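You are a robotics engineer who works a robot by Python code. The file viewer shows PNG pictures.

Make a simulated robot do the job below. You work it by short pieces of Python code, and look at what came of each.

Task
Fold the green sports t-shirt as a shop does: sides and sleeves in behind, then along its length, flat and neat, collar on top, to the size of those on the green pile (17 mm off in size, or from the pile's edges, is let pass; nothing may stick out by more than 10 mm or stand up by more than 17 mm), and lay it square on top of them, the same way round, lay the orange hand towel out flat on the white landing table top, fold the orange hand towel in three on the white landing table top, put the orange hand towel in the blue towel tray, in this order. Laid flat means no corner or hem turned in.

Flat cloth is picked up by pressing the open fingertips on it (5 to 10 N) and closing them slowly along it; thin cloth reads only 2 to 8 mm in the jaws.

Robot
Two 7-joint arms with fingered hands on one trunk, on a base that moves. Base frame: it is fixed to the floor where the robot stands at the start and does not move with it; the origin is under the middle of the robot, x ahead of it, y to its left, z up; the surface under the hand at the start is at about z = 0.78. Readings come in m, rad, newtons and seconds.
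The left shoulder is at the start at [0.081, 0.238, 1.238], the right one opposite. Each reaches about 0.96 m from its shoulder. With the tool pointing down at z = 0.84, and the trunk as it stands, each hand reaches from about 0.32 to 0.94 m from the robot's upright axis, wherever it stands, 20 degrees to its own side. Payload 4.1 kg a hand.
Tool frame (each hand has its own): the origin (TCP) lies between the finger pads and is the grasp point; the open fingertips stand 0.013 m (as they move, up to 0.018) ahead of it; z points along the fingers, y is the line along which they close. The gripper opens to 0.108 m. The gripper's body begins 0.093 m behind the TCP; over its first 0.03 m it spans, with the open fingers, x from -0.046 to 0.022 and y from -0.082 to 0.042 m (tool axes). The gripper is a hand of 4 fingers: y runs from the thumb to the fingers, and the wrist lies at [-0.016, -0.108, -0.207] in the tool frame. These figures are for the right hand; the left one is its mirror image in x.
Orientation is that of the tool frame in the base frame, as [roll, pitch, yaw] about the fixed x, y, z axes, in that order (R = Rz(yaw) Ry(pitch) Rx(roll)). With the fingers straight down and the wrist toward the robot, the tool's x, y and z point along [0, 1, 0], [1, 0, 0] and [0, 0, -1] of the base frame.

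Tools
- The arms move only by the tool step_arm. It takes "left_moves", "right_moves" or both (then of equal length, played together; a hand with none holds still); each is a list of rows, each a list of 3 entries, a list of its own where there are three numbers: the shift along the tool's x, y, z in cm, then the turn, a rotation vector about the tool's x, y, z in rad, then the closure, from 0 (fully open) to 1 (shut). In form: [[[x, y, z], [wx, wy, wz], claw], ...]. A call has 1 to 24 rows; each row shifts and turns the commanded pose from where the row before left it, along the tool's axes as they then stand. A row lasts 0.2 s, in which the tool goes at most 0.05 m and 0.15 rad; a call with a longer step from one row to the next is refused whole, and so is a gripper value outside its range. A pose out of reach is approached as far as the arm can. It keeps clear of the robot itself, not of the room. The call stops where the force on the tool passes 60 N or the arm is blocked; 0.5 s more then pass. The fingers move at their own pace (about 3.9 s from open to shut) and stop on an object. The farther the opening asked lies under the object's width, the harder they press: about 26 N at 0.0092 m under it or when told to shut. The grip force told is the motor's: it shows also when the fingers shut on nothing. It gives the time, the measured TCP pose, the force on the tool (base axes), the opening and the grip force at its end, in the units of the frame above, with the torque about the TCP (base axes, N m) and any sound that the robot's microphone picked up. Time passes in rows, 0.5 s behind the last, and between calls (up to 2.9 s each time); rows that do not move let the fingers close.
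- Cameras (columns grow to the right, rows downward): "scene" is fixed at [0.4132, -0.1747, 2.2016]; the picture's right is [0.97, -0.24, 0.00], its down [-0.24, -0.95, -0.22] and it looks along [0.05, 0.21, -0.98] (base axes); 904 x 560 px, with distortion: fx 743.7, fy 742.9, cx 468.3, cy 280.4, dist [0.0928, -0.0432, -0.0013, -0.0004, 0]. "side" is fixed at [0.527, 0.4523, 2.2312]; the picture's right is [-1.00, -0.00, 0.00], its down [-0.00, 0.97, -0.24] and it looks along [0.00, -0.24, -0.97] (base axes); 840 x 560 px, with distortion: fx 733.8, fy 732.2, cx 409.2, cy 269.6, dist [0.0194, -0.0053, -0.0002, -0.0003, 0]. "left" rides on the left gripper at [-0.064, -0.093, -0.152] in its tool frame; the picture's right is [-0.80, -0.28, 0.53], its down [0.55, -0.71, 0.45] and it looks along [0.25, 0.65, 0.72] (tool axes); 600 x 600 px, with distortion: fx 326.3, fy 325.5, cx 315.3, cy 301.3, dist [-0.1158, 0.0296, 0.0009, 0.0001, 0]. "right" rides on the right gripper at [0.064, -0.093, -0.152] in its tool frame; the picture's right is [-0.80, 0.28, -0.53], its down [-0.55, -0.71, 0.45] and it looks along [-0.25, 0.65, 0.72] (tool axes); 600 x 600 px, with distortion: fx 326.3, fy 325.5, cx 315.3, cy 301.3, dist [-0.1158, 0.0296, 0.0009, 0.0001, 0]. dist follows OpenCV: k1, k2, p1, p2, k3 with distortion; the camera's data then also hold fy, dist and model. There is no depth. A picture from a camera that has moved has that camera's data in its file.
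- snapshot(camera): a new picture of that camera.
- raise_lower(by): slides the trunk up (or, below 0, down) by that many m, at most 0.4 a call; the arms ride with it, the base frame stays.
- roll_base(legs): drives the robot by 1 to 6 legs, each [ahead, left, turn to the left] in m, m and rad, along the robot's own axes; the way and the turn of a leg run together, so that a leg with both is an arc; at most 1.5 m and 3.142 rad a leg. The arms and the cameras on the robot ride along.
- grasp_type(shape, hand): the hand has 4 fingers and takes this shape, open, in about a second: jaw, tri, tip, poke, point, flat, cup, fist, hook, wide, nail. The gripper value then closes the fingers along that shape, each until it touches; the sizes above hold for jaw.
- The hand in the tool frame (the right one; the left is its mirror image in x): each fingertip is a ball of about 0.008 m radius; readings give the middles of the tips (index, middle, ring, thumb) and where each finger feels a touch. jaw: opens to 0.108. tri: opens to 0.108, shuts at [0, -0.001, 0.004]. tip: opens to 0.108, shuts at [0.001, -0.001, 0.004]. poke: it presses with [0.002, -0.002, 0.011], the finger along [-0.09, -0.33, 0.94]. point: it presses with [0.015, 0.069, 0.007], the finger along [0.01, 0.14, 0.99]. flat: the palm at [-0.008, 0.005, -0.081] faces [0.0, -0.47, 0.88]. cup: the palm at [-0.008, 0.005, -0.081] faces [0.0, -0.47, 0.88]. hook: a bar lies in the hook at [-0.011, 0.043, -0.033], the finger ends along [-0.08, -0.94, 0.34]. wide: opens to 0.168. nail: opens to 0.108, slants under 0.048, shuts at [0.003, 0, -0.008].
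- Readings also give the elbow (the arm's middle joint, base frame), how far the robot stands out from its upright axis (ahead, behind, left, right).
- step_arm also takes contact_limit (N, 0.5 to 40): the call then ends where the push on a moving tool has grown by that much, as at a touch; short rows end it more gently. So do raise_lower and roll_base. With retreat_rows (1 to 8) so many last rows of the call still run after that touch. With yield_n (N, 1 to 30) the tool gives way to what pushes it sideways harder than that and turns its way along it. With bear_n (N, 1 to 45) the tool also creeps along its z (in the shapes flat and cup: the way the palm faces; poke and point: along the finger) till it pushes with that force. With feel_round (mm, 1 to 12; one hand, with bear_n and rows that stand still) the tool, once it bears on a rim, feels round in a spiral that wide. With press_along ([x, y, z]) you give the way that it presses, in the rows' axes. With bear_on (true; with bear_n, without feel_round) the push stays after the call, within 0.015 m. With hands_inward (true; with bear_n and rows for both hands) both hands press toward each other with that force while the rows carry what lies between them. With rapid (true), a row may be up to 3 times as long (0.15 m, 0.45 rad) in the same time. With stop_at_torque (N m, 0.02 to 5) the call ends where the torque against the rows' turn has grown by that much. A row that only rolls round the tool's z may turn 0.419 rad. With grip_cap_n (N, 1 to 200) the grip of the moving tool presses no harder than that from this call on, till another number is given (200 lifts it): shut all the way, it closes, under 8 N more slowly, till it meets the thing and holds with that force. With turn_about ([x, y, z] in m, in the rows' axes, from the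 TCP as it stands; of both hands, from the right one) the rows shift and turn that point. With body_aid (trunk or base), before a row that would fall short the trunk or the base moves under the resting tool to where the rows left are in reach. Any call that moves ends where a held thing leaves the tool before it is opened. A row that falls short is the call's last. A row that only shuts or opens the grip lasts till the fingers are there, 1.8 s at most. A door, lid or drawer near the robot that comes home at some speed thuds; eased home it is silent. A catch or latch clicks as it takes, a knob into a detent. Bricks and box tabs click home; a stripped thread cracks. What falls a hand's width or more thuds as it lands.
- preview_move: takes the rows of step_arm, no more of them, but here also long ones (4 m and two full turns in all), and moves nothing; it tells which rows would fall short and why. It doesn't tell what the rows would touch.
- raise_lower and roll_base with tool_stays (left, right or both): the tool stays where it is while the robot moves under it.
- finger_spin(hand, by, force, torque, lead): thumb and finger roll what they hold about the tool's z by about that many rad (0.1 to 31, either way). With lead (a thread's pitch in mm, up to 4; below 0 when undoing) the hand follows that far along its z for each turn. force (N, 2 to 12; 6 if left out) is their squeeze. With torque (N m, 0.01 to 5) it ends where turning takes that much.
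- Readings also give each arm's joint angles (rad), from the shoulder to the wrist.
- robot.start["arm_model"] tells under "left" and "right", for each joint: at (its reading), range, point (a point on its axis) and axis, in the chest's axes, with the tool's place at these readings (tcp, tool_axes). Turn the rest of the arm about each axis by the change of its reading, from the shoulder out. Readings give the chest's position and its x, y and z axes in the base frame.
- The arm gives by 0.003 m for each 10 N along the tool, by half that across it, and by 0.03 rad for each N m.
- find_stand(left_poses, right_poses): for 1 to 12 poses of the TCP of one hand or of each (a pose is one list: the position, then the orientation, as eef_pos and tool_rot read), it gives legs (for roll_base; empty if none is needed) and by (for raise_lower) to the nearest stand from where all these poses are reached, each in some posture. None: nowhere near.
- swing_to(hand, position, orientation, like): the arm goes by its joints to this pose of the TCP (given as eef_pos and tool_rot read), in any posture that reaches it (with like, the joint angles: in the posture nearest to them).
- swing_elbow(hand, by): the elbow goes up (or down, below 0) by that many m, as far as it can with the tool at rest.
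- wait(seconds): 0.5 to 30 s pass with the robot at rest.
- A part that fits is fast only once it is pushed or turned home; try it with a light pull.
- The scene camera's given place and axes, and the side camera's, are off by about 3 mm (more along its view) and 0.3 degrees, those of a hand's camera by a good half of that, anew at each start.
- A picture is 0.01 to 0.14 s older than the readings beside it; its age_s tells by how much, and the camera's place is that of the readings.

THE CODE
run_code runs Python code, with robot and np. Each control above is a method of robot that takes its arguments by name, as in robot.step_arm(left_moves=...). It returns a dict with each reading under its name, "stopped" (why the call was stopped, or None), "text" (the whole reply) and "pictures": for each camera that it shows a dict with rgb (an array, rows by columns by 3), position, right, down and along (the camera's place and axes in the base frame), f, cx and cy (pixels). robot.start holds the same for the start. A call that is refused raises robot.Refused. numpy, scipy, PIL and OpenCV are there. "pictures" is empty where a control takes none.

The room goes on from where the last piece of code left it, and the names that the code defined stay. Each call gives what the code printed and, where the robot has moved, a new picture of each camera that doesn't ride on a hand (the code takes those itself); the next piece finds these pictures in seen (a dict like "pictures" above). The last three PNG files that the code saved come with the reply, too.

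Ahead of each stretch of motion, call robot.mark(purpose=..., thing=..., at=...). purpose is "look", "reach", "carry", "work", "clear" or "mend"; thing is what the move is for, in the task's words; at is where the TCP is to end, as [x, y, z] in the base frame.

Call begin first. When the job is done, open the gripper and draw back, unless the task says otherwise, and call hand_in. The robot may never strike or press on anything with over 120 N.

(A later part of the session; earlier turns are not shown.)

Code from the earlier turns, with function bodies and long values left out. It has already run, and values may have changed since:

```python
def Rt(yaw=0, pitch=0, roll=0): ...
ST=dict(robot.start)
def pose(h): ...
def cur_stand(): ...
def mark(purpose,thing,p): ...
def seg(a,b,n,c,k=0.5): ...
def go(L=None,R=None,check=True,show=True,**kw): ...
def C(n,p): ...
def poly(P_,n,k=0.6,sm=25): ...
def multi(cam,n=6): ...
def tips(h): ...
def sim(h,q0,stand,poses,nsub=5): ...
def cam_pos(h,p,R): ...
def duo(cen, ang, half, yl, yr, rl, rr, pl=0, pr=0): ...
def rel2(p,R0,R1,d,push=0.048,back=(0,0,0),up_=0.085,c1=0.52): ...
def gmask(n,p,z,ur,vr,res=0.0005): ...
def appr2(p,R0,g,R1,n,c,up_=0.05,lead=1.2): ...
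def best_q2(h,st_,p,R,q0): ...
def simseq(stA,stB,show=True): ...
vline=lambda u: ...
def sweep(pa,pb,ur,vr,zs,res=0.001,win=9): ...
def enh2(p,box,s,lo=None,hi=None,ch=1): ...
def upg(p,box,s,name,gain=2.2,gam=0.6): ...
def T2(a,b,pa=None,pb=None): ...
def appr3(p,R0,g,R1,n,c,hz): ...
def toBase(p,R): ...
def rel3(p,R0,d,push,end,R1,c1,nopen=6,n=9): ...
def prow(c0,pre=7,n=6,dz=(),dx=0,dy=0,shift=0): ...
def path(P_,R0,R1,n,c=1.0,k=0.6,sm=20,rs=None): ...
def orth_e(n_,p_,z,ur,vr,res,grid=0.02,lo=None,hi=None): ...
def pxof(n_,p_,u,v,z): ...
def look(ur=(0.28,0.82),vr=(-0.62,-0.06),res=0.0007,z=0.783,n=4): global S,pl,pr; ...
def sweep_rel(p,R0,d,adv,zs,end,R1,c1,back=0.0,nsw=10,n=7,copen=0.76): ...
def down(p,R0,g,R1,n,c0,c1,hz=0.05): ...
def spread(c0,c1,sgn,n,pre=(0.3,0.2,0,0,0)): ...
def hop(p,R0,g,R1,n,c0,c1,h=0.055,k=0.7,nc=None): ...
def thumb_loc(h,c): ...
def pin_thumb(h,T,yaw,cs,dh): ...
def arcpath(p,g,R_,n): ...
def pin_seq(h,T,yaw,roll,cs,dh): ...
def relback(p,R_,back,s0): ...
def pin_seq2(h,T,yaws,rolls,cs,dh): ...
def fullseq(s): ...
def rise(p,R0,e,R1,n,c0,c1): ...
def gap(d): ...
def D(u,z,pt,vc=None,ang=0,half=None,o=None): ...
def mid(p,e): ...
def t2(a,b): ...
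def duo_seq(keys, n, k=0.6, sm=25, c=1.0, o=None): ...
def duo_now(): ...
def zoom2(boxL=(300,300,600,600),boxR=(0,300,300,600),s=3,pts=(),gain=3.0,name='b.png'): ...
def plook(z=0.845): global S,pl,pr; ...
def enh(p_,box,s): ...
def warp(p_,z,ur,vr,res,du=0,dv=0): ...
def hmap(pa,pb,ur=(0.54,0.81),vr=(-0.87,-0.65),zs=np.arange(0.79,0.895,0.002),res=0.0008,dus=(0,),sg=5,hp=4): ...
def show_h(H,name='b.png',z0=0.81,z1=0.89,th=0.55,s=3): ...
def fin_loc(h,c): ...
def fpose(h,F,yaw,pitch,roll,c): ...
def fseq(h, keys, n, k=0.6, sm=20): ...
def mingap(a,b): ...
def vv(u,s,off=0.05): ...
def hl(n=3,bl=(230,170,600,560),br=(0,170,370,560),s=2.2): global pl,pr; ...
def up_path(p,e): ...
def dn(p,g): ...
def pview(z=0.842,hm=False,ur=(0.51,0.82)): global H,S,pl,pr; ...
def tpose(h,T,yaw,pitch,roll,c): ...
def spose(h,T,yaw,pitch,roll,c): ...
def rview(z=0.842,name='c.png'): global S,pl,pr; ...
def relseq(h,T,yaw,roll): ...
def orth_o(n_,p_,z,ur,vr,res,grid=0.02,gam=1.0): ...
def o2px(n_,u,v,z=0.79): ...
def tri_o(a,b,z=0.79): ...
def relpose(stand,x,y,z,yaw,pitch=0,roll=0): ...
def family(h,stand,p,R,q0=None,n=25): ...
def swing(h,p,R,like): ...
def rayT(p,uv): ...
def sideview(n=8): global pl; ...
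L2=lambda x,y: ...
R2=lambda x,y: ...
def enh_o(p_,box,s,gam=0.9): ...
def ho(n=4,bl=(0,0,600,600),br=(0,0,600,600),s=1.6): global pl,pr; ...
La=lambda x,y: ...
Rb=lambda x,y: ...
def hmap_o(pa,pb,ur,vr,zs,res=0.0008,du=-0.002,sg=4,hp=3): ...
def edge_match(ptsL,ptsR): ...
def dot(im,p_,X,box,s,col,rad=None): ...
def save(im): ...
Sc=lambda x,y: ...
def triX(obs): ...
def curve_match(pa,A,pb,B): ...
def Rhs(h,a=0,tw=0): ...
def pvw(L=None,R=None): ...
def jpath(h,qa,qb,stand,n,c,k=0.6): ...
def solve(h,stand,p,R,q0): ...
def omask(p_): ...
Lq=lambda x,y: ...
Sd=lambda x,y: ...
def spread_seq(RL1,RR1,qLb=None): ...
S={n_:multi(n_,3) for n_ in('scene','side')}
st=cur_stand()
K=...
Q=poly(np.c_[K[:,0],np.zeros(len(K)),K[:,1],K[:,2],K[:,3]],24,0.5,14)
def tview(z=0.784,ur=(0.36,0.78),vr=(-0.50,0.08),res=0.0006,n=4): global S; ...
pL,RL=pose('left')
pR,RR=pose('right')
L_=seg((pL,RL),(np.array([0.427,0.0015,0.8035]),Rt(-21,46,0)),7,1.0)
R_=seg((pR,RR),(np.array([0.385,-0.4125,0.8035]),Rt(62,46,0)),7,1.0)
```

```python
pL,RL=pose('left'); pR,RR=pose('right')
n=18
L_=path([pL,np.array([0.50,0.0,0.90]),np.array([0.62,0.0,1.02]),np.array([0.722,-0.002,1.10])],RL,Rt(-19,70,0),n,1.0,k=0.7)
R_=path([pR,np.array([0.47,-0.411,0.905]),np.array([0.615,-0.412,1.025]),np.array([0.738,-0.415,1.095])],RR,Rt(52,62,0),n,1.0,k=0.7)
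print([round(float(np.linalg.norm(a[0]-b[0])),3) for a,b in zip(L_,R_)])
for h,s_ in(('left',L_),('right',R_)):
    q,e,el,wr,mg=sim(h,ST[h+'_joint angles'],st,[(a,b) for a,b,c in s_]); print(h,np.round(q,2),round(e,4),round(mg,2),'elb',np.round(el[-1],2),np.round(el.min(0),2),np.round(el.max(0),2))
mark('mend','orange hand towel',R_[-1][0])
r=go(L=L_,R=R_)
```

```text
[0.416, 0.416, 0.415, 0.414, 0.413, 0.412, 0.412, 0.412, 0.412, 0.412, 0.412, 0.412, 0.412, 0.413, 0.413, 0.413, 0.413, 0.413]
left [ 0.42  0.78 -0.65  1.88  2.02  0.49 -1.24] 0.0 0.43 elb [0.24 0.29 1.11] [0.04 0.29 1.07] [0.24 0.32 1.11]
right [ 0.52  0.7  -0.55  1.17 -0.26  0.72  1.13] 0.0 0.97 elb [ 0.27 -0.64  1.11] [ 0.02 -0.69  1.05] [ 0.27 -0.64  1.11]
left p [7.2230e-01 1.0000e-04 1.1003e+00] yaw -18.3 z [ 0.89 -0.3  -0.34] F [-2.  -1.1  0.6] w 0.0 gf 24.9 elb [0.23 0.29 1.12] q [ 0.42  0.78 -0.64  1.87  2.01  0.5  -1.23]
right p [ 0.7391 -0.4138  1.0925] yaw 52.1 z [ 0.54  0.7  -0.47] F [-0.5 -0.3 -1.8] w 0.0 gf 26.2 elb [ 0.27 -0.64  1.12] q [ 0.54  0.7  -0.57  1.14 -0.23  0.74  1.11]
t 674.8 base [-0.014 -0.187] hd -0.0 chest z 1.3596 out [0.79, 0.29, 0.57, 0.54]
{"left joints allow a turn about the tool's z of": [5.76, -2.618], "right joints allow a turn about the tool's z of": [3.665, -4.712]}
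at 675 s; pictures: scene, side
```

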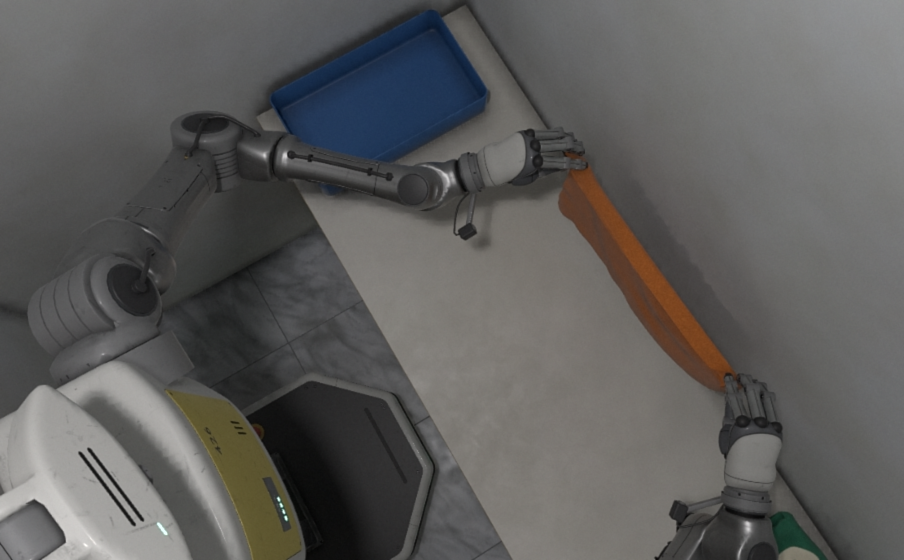

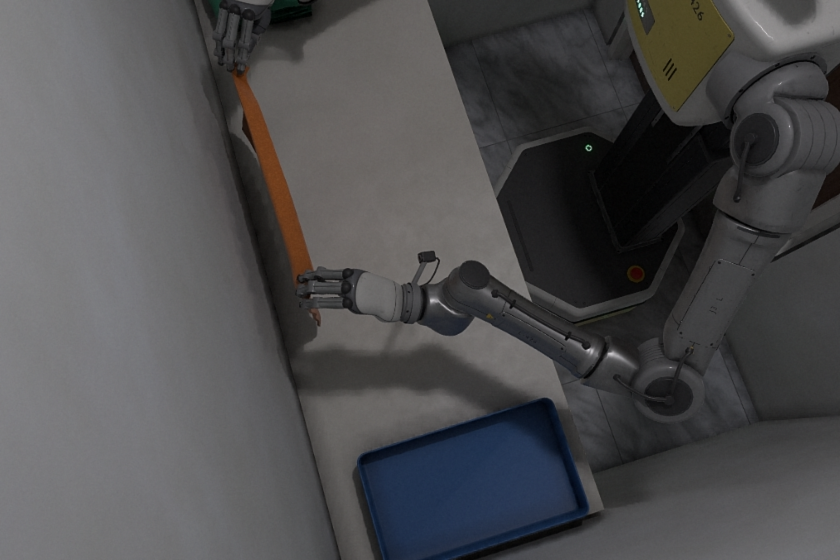

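```python
S={n_:multi(n_,3) for n_ in('scene','side')}; cs,cd=C('scene',S['scene']),C('side',S['side'])
print(save(np.hstack([enh_o(S['scene'],(530,130,760,430),4),enh_o(S['side'],(210,40,360,340),4)])))
```

```text
p010.png
at 677 s; pictures: p010.png
```

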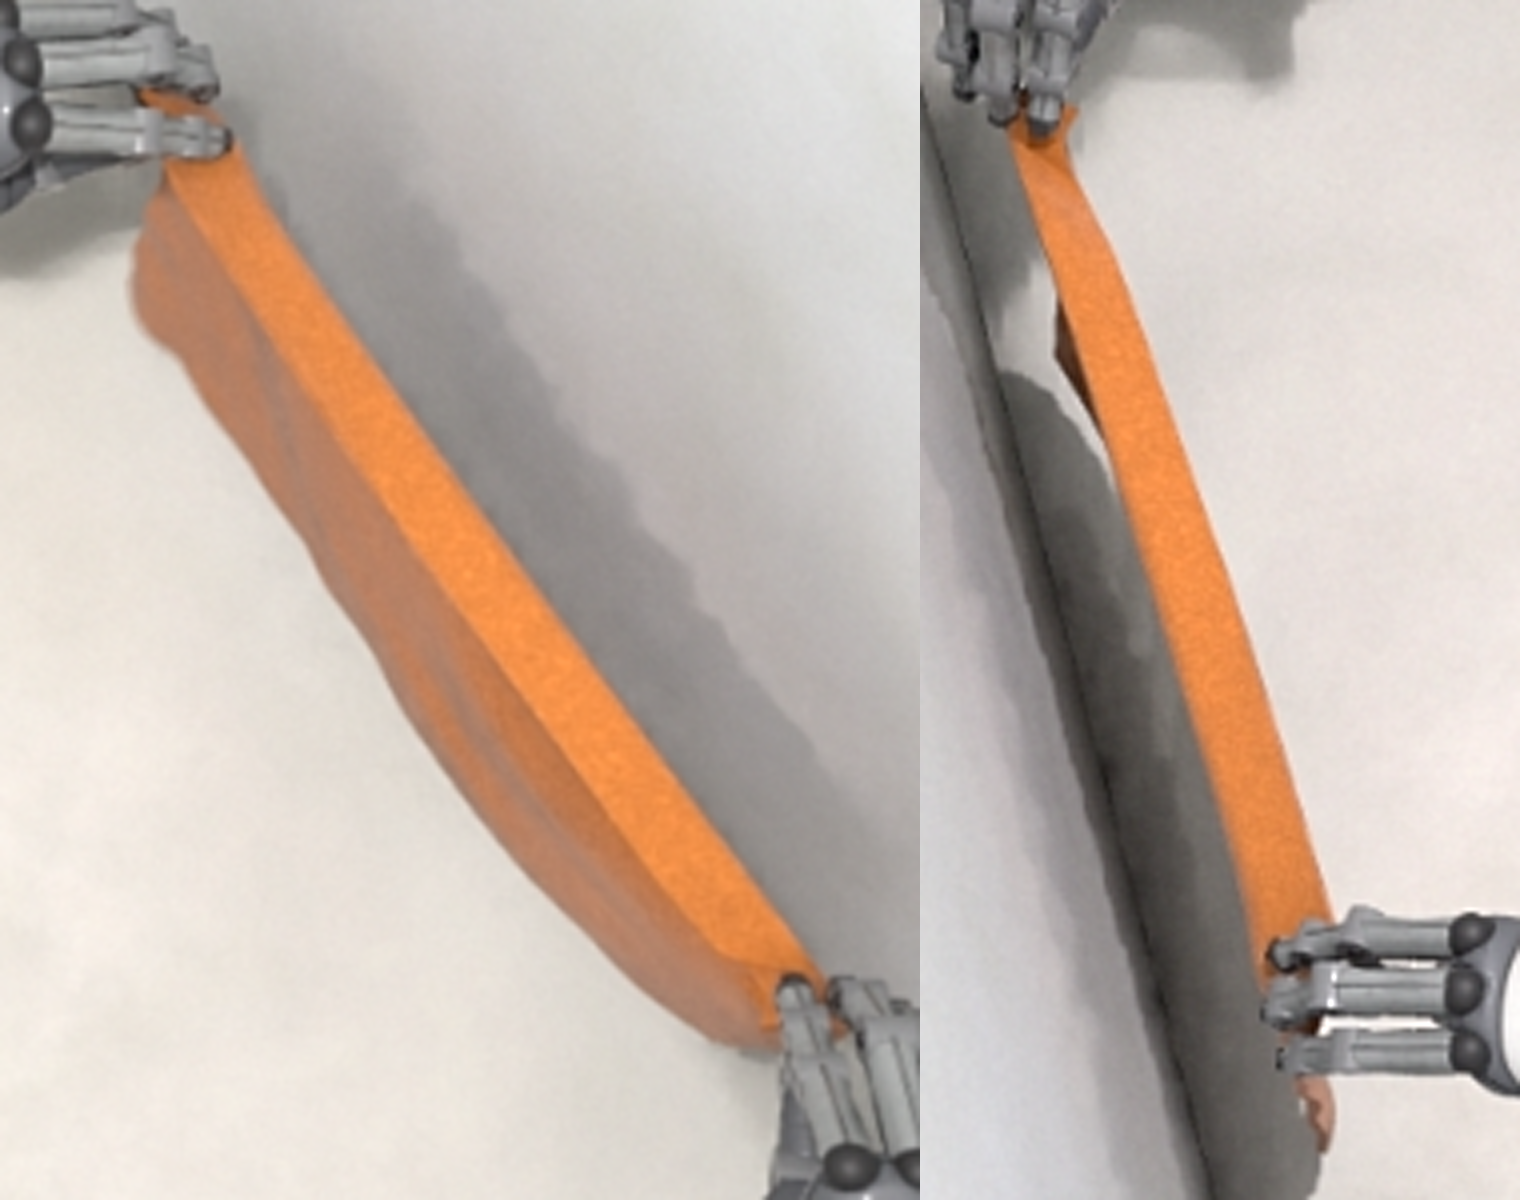

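```python
pL,RL=pose('left'); pR,RR=pose('right')
KL=np.array([(pL[0],0.0,pL[2],70,-18.5),(0.716,0.0,1.06,70,-19),(0.68,0.0,1.025,68,-19),(0.58,0.0005,0.945,62,-19),(0.475,0.001,0.872,55,-19),(0.428,0.001,0.816,50,-19)])
KR=np.array([(pR[0],-0.4138,pR[2],62,52),(0.728,-0.4138,1.052,62,53),(0.688,-0.414,1.02,62,54),(0.582,-0.414,0.945,59,57),(0.475,-0.4145,0.874,55,60),(0.428,-0.4145,0.818,50,62)])
n=22
L_=[(q[:3],Rt(q[4],q[3],0),1.0) for q in poly(KL,n,0.5,14)]; R_=[(q[:3],Rt(q[4],q[3],0),1.0) for q in poly(KR,n,0.5,14)]
mark('work','orange hand towel',R_[-1][0])
r=go(L=L_,R=R_)
tview(ur=(0.36,0.78)); ho(n=2,s=1.5)
```

```text
left p [0.4278 0.001  0.816 ] yaw -19.1 z [ 0.72 -0.25 -0.64] F [ 0.2 -1.4 -0.9] w 0.0 gf 26.5 elb [0.02 0.29 1.06] q [-0.16  0.74 -0.89  1.91  1.49  0.63 -1.05]
right p [ 0.4276 -0.4133  0.8169] yaw 61.6 z [ 0.36  0.68 -0.64] F [-0.2 -0.1 -1. ] w 0.0 gf 26.0 elb [ 0.05 -0.65  1.05] q [-0.06  0.68 -0.62  1.27 -0.39  0.95  0.74]
t 682.5 base [-0.014 -0.187] hd -0.0 chest z 1.36 out [0.48, 0.29, 0.56, 0.55]
{"left joints allow a turn about the tool's z of": [5.585, -2.443], "right joints allow a turn about the tool's z of": [4.014, -3.84]}
at 683 s; pictures: scene, side, p011.png, a.png
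```

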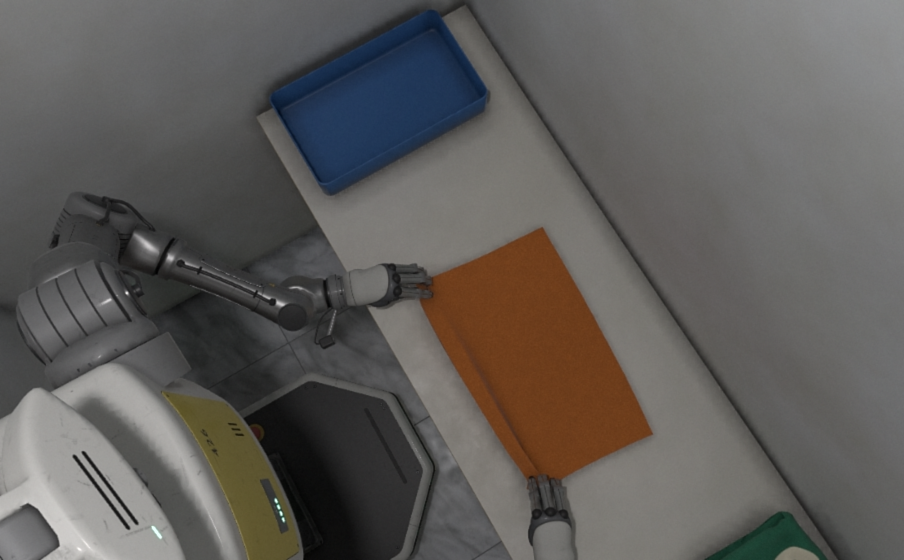

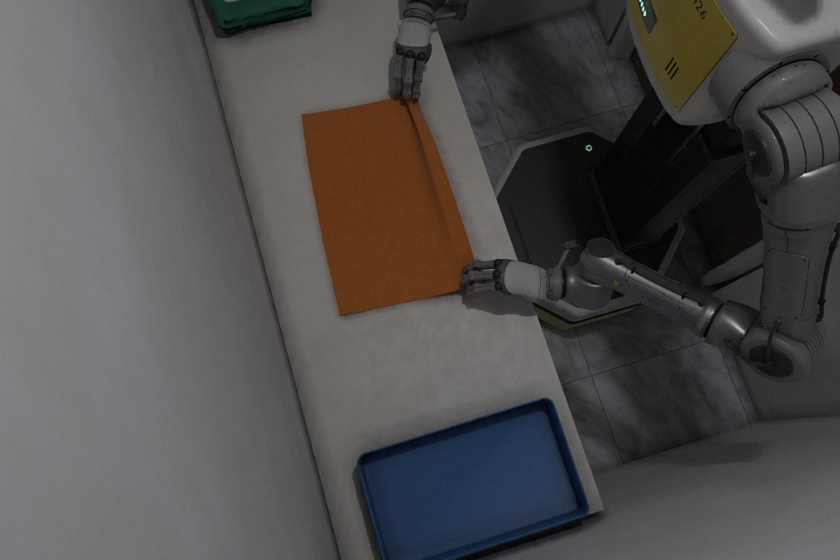

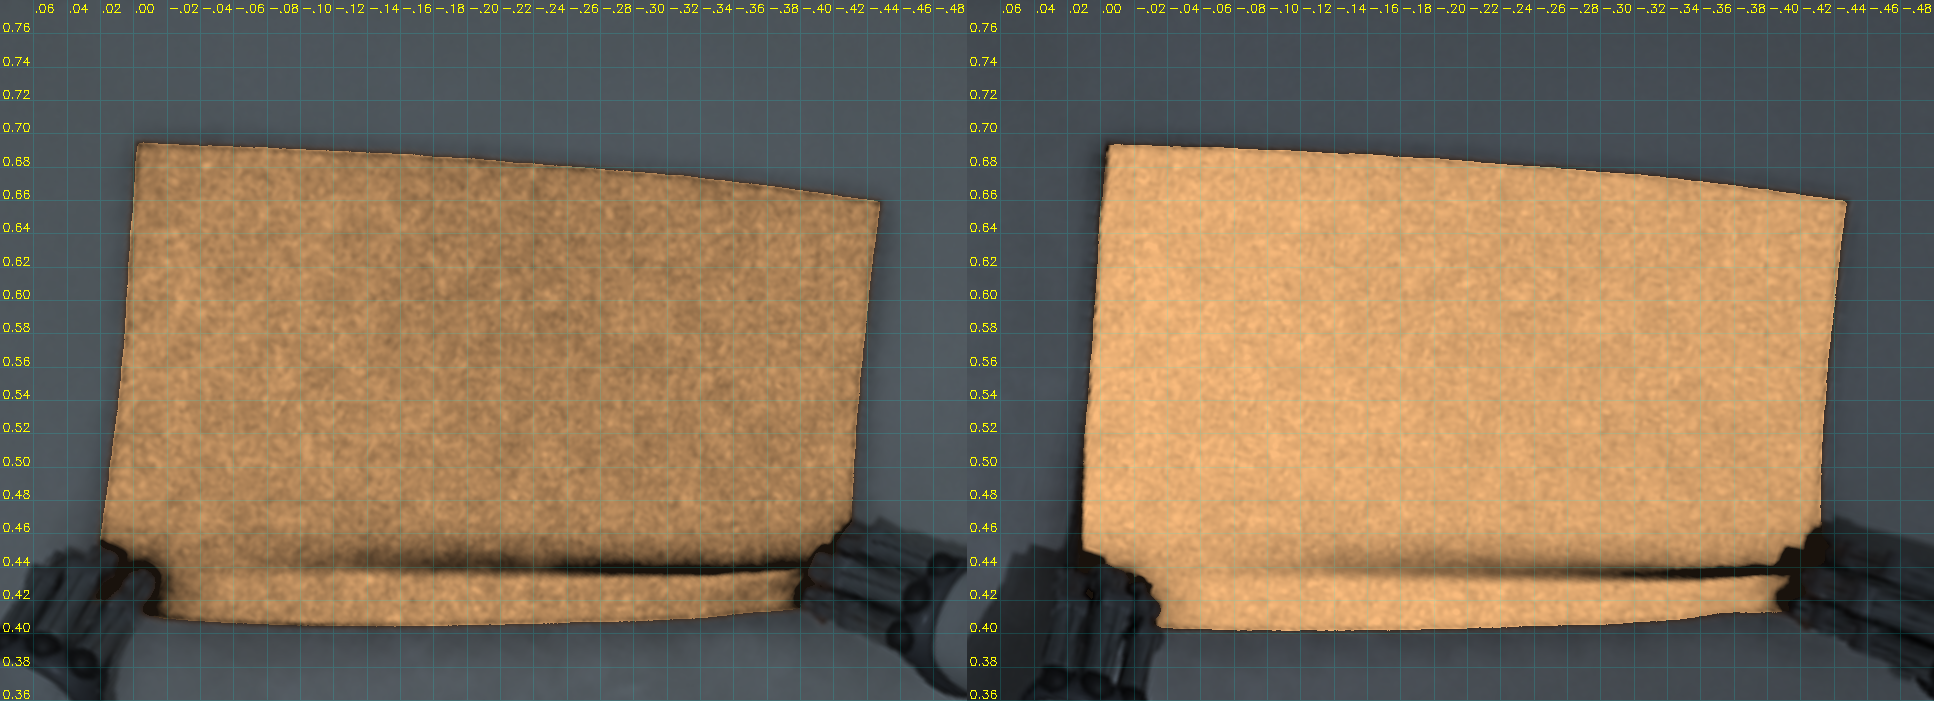

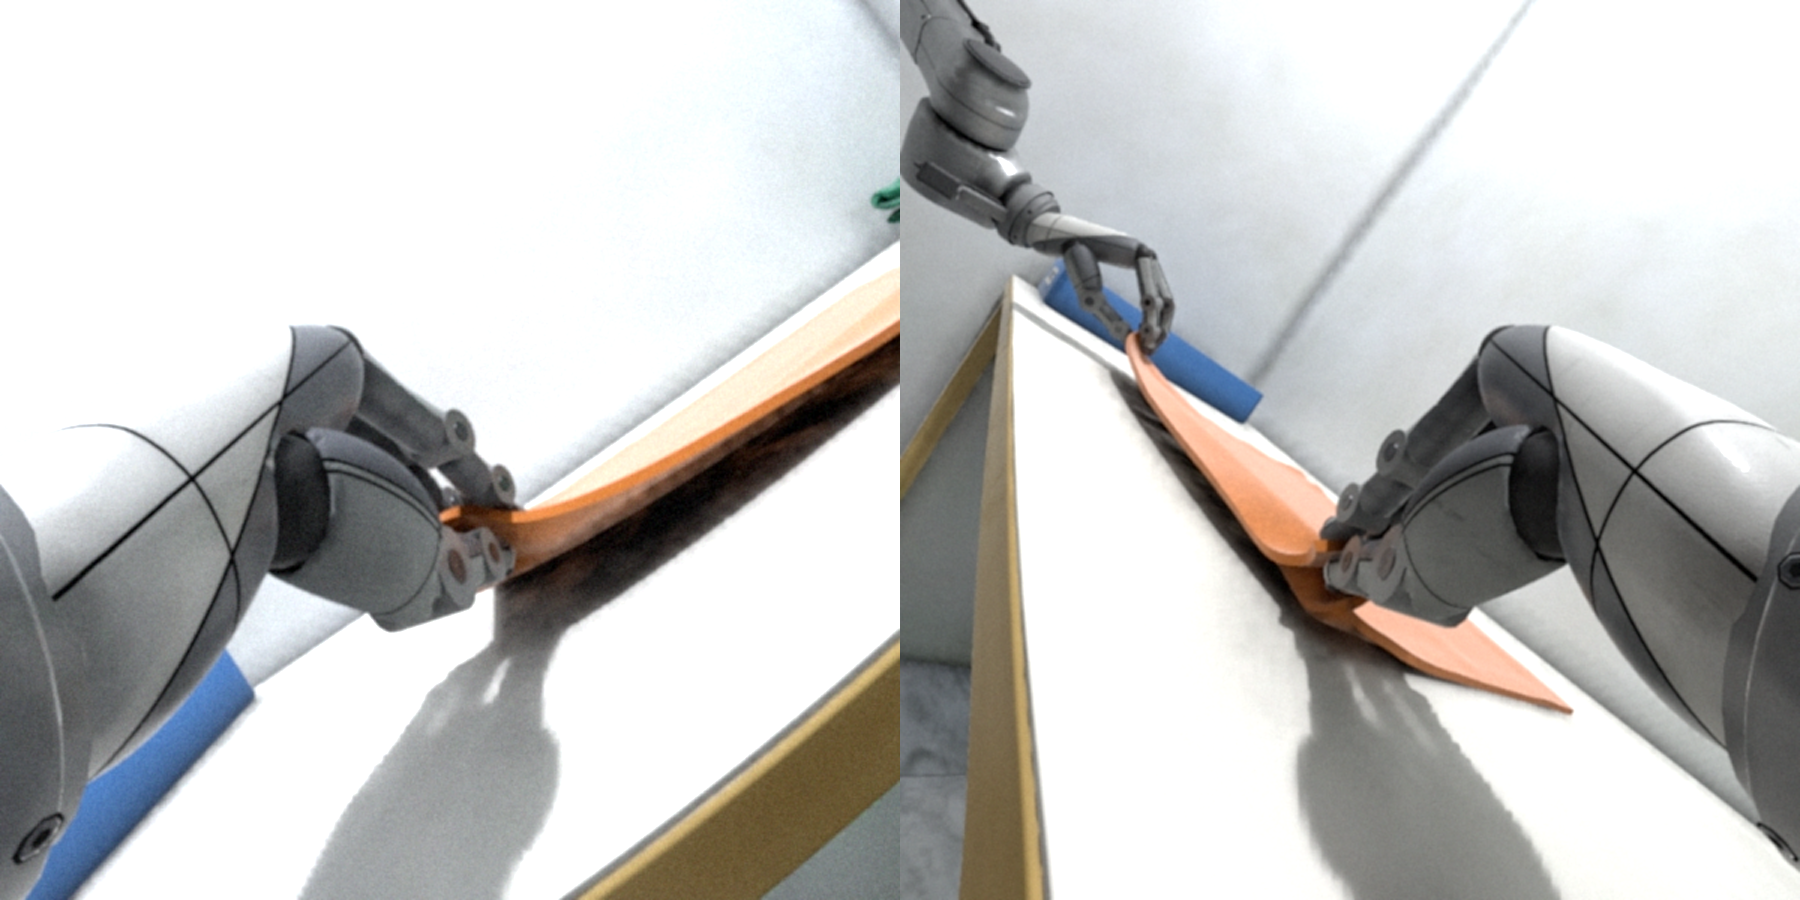

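```python
TL=tips('left')[3]; TR=tips('right')[3]; pL,RL=pose('left'); pR,RR=pose('right')
TL=pL+RL@thumb_loc('left',1); TR=pR+RR@thumb_loc('right',1); print(TL,TR)
L_=[];R_=[]
for i in range(6):
    c=1-0.05*(i+1); a=(i+1)/6
    L_.append(tpose('left',TL+[-0.002*a,0.0,-0.006*a],-19,50,0,c)); R_.append(tpose('right',TR+[-0.008*a,0.0,0.0],62,50,0,c))
mark('clear','orange hand towel',R_[-1][0])
r=go(L=L_,R=R_)
tview(ur=(0.34,0.74)); ho(n=2,s=1.5)
```

```text
[0.42444431 0.0011306  0.80826491] [ 0.42523734 -0.41564908  0.80915947]
left p [ 0.4347 -0.0039  0.8221] yaw -19.2 z [ 0.72 -0.25 -0.64] F [-0.7  0.6 -2.5] w 0.0297 gf 0.0 elb [0.02 0.29 1.06] q [-0.15  0.73 -0.88  1.93  1.53  0.61 -1.1 ]
right p [ 0.4223 -0.403   0.8296] yaw 62.1 z [ 0.36  0.68 -0.64] F [ 0.1 -2.  -2.7] w 0.0287 gf 0.1 elb [ 0.05 -0.66  1.05] q [-0.08  0.7  -0.62  1.34 -0.41  0.91  0.76]
t 684.5 base [-0.014 -0.187] hd -0.0 chest z 1.36 out [0.49, 0.29, 0.56, 0.55]
{"left joints allow a turn about the tool's z of": [5.585, -2.618], "right joints allow a turn about the tool's z of": [3.84, -3.84]}
at 685 s; pictures: scene, side, p012.png, a.png
```

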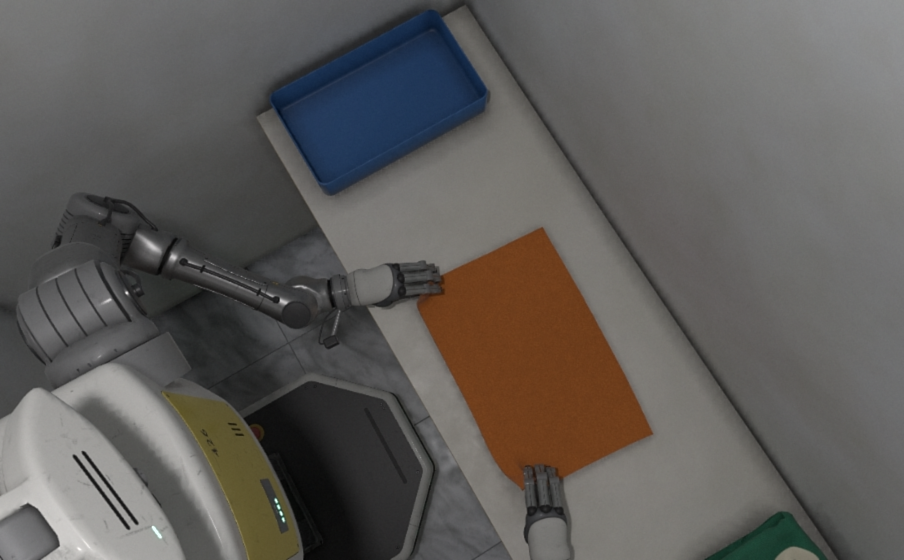

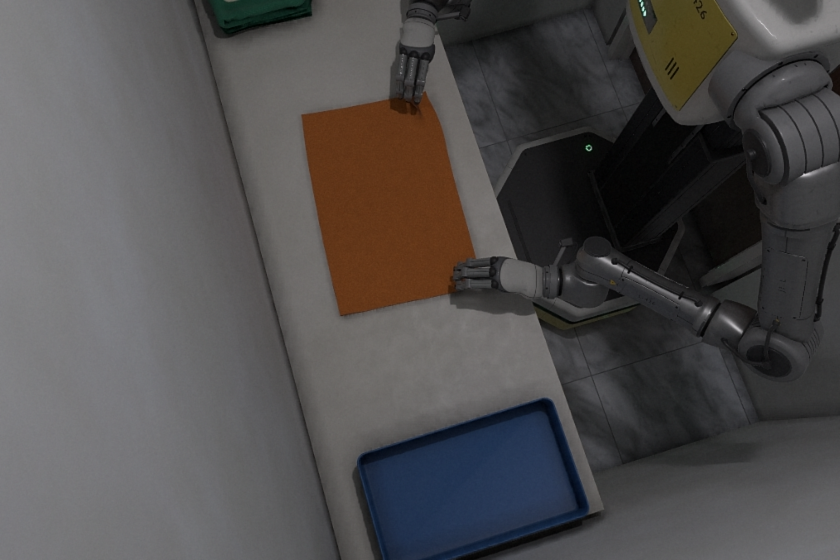

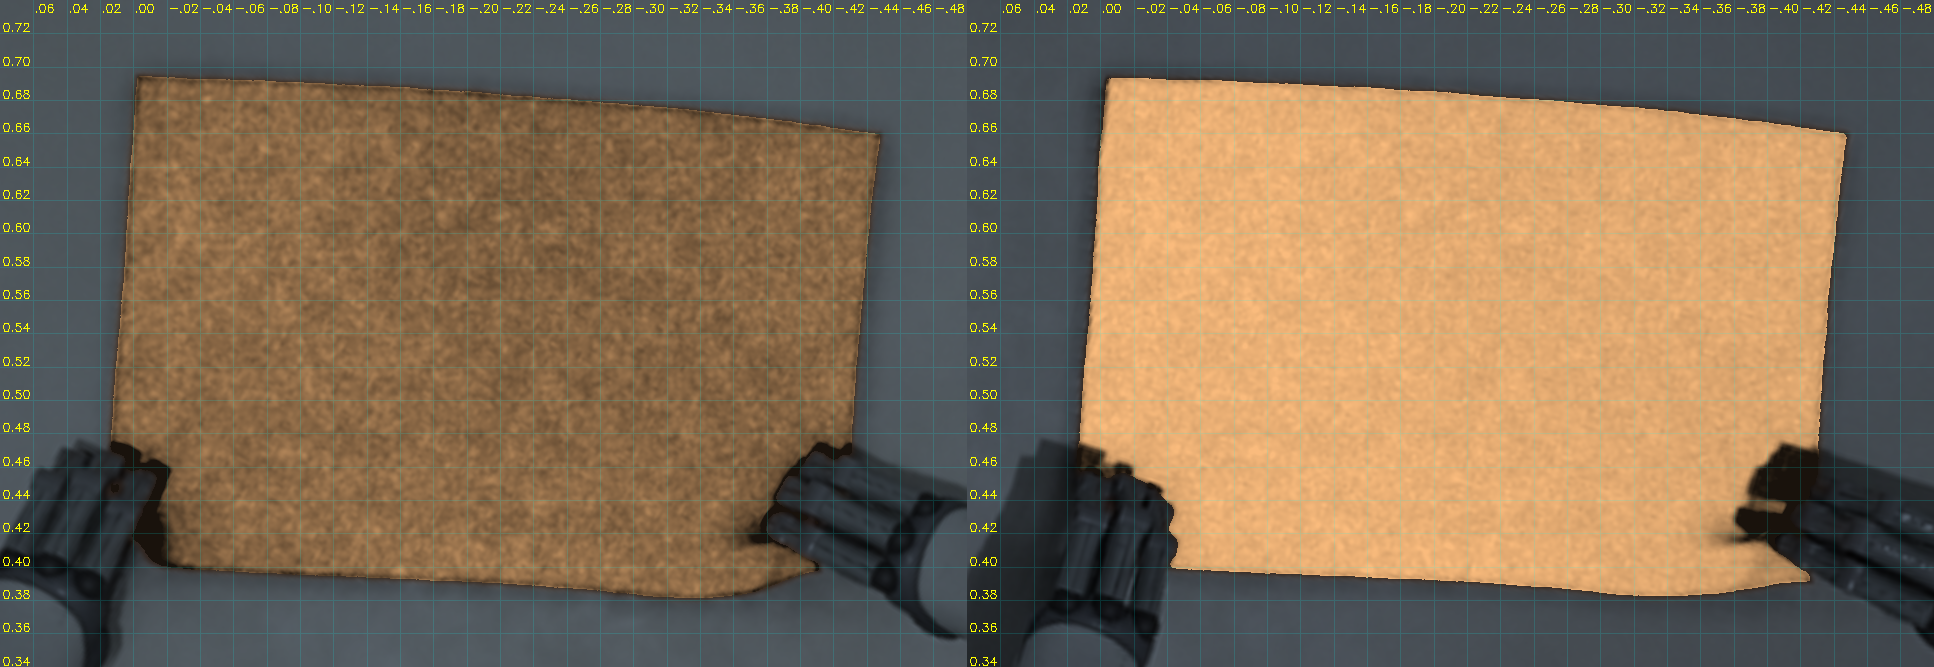

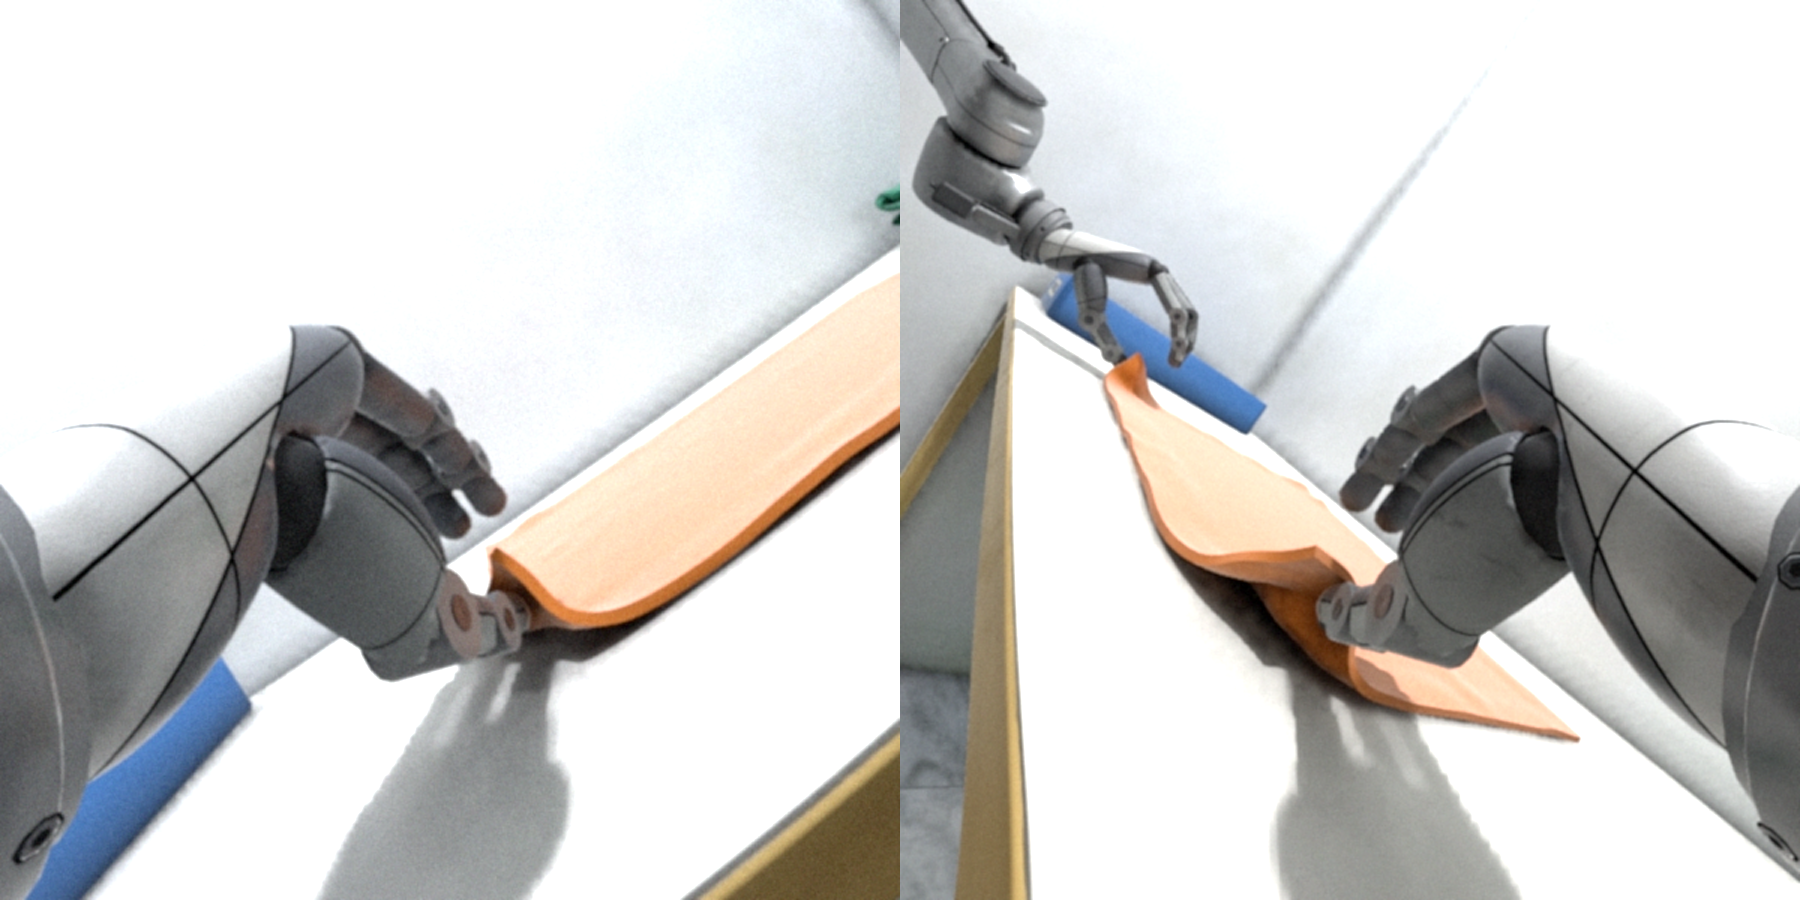

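```python
pL,RL=pose('left'); pR,RR=pose('right')
L_=path([pL,pL+[-0.035,0.02,-0.004],pL+[-0.052,0.035,0.004],pL+[-0.055,0.045,0.05]],RL,Rt(-24,38,0),9,np.linspace(0.68,0.55,9),rs=np.clip(np.linspace(-1,1,9),0,1))
R_=path([pR,pR+[-0.035,-0.02,-0.007],pR+[-0.06,-0.045,-0.002],pR+[-0.06,-0.055,0.05]],RR,Rt(60,38,0),9,np.linspace(0.68,0.55,9),rs=np.clip(np.linspace(-1,1,9),0,1))
mark('clear','orange hand towel',R_[-1][0])
r=go(L=L_,R=R_)
tview(ur=(0.32,0.74)); ho(n=2,s=1.5)
```

```text
left p [0.38   0.0408 0.8727] yaw -24.0 z [ 0.56 -0.25 -0.79] F [-0.6 -1.3 -1.4] w 0.0473 gf 0.1 elb [0.02 0.38 1.16] q [-0.18  1.06 -0.83  2.24  2.09  0.55 -1.43]
right p [ 0.3622 -0.4582  0.8801] yaw 59.9 z [ 0.32  0.53 -0.79] F [-0.3 -1.3 -2.5] w 0.0479 gf 0.1 elb [-0.02 -0.73  1.13] q [-0.29  0.96 -0.54  1.71 -0.47  0.65  0.9 ]
t 687.2 base [-0.014 -0.187] hd -0.0 chest z 1.36 out [0.44, 0.29, 0.64, 0.62]
{"left joints allow a turn about the tool's z of": [2.269, -2.618], "right joints allow a turn about the tool's z of": [3.491, -4.014]}
at 687 s; pictures: scene, side, p013.png, a.png
```

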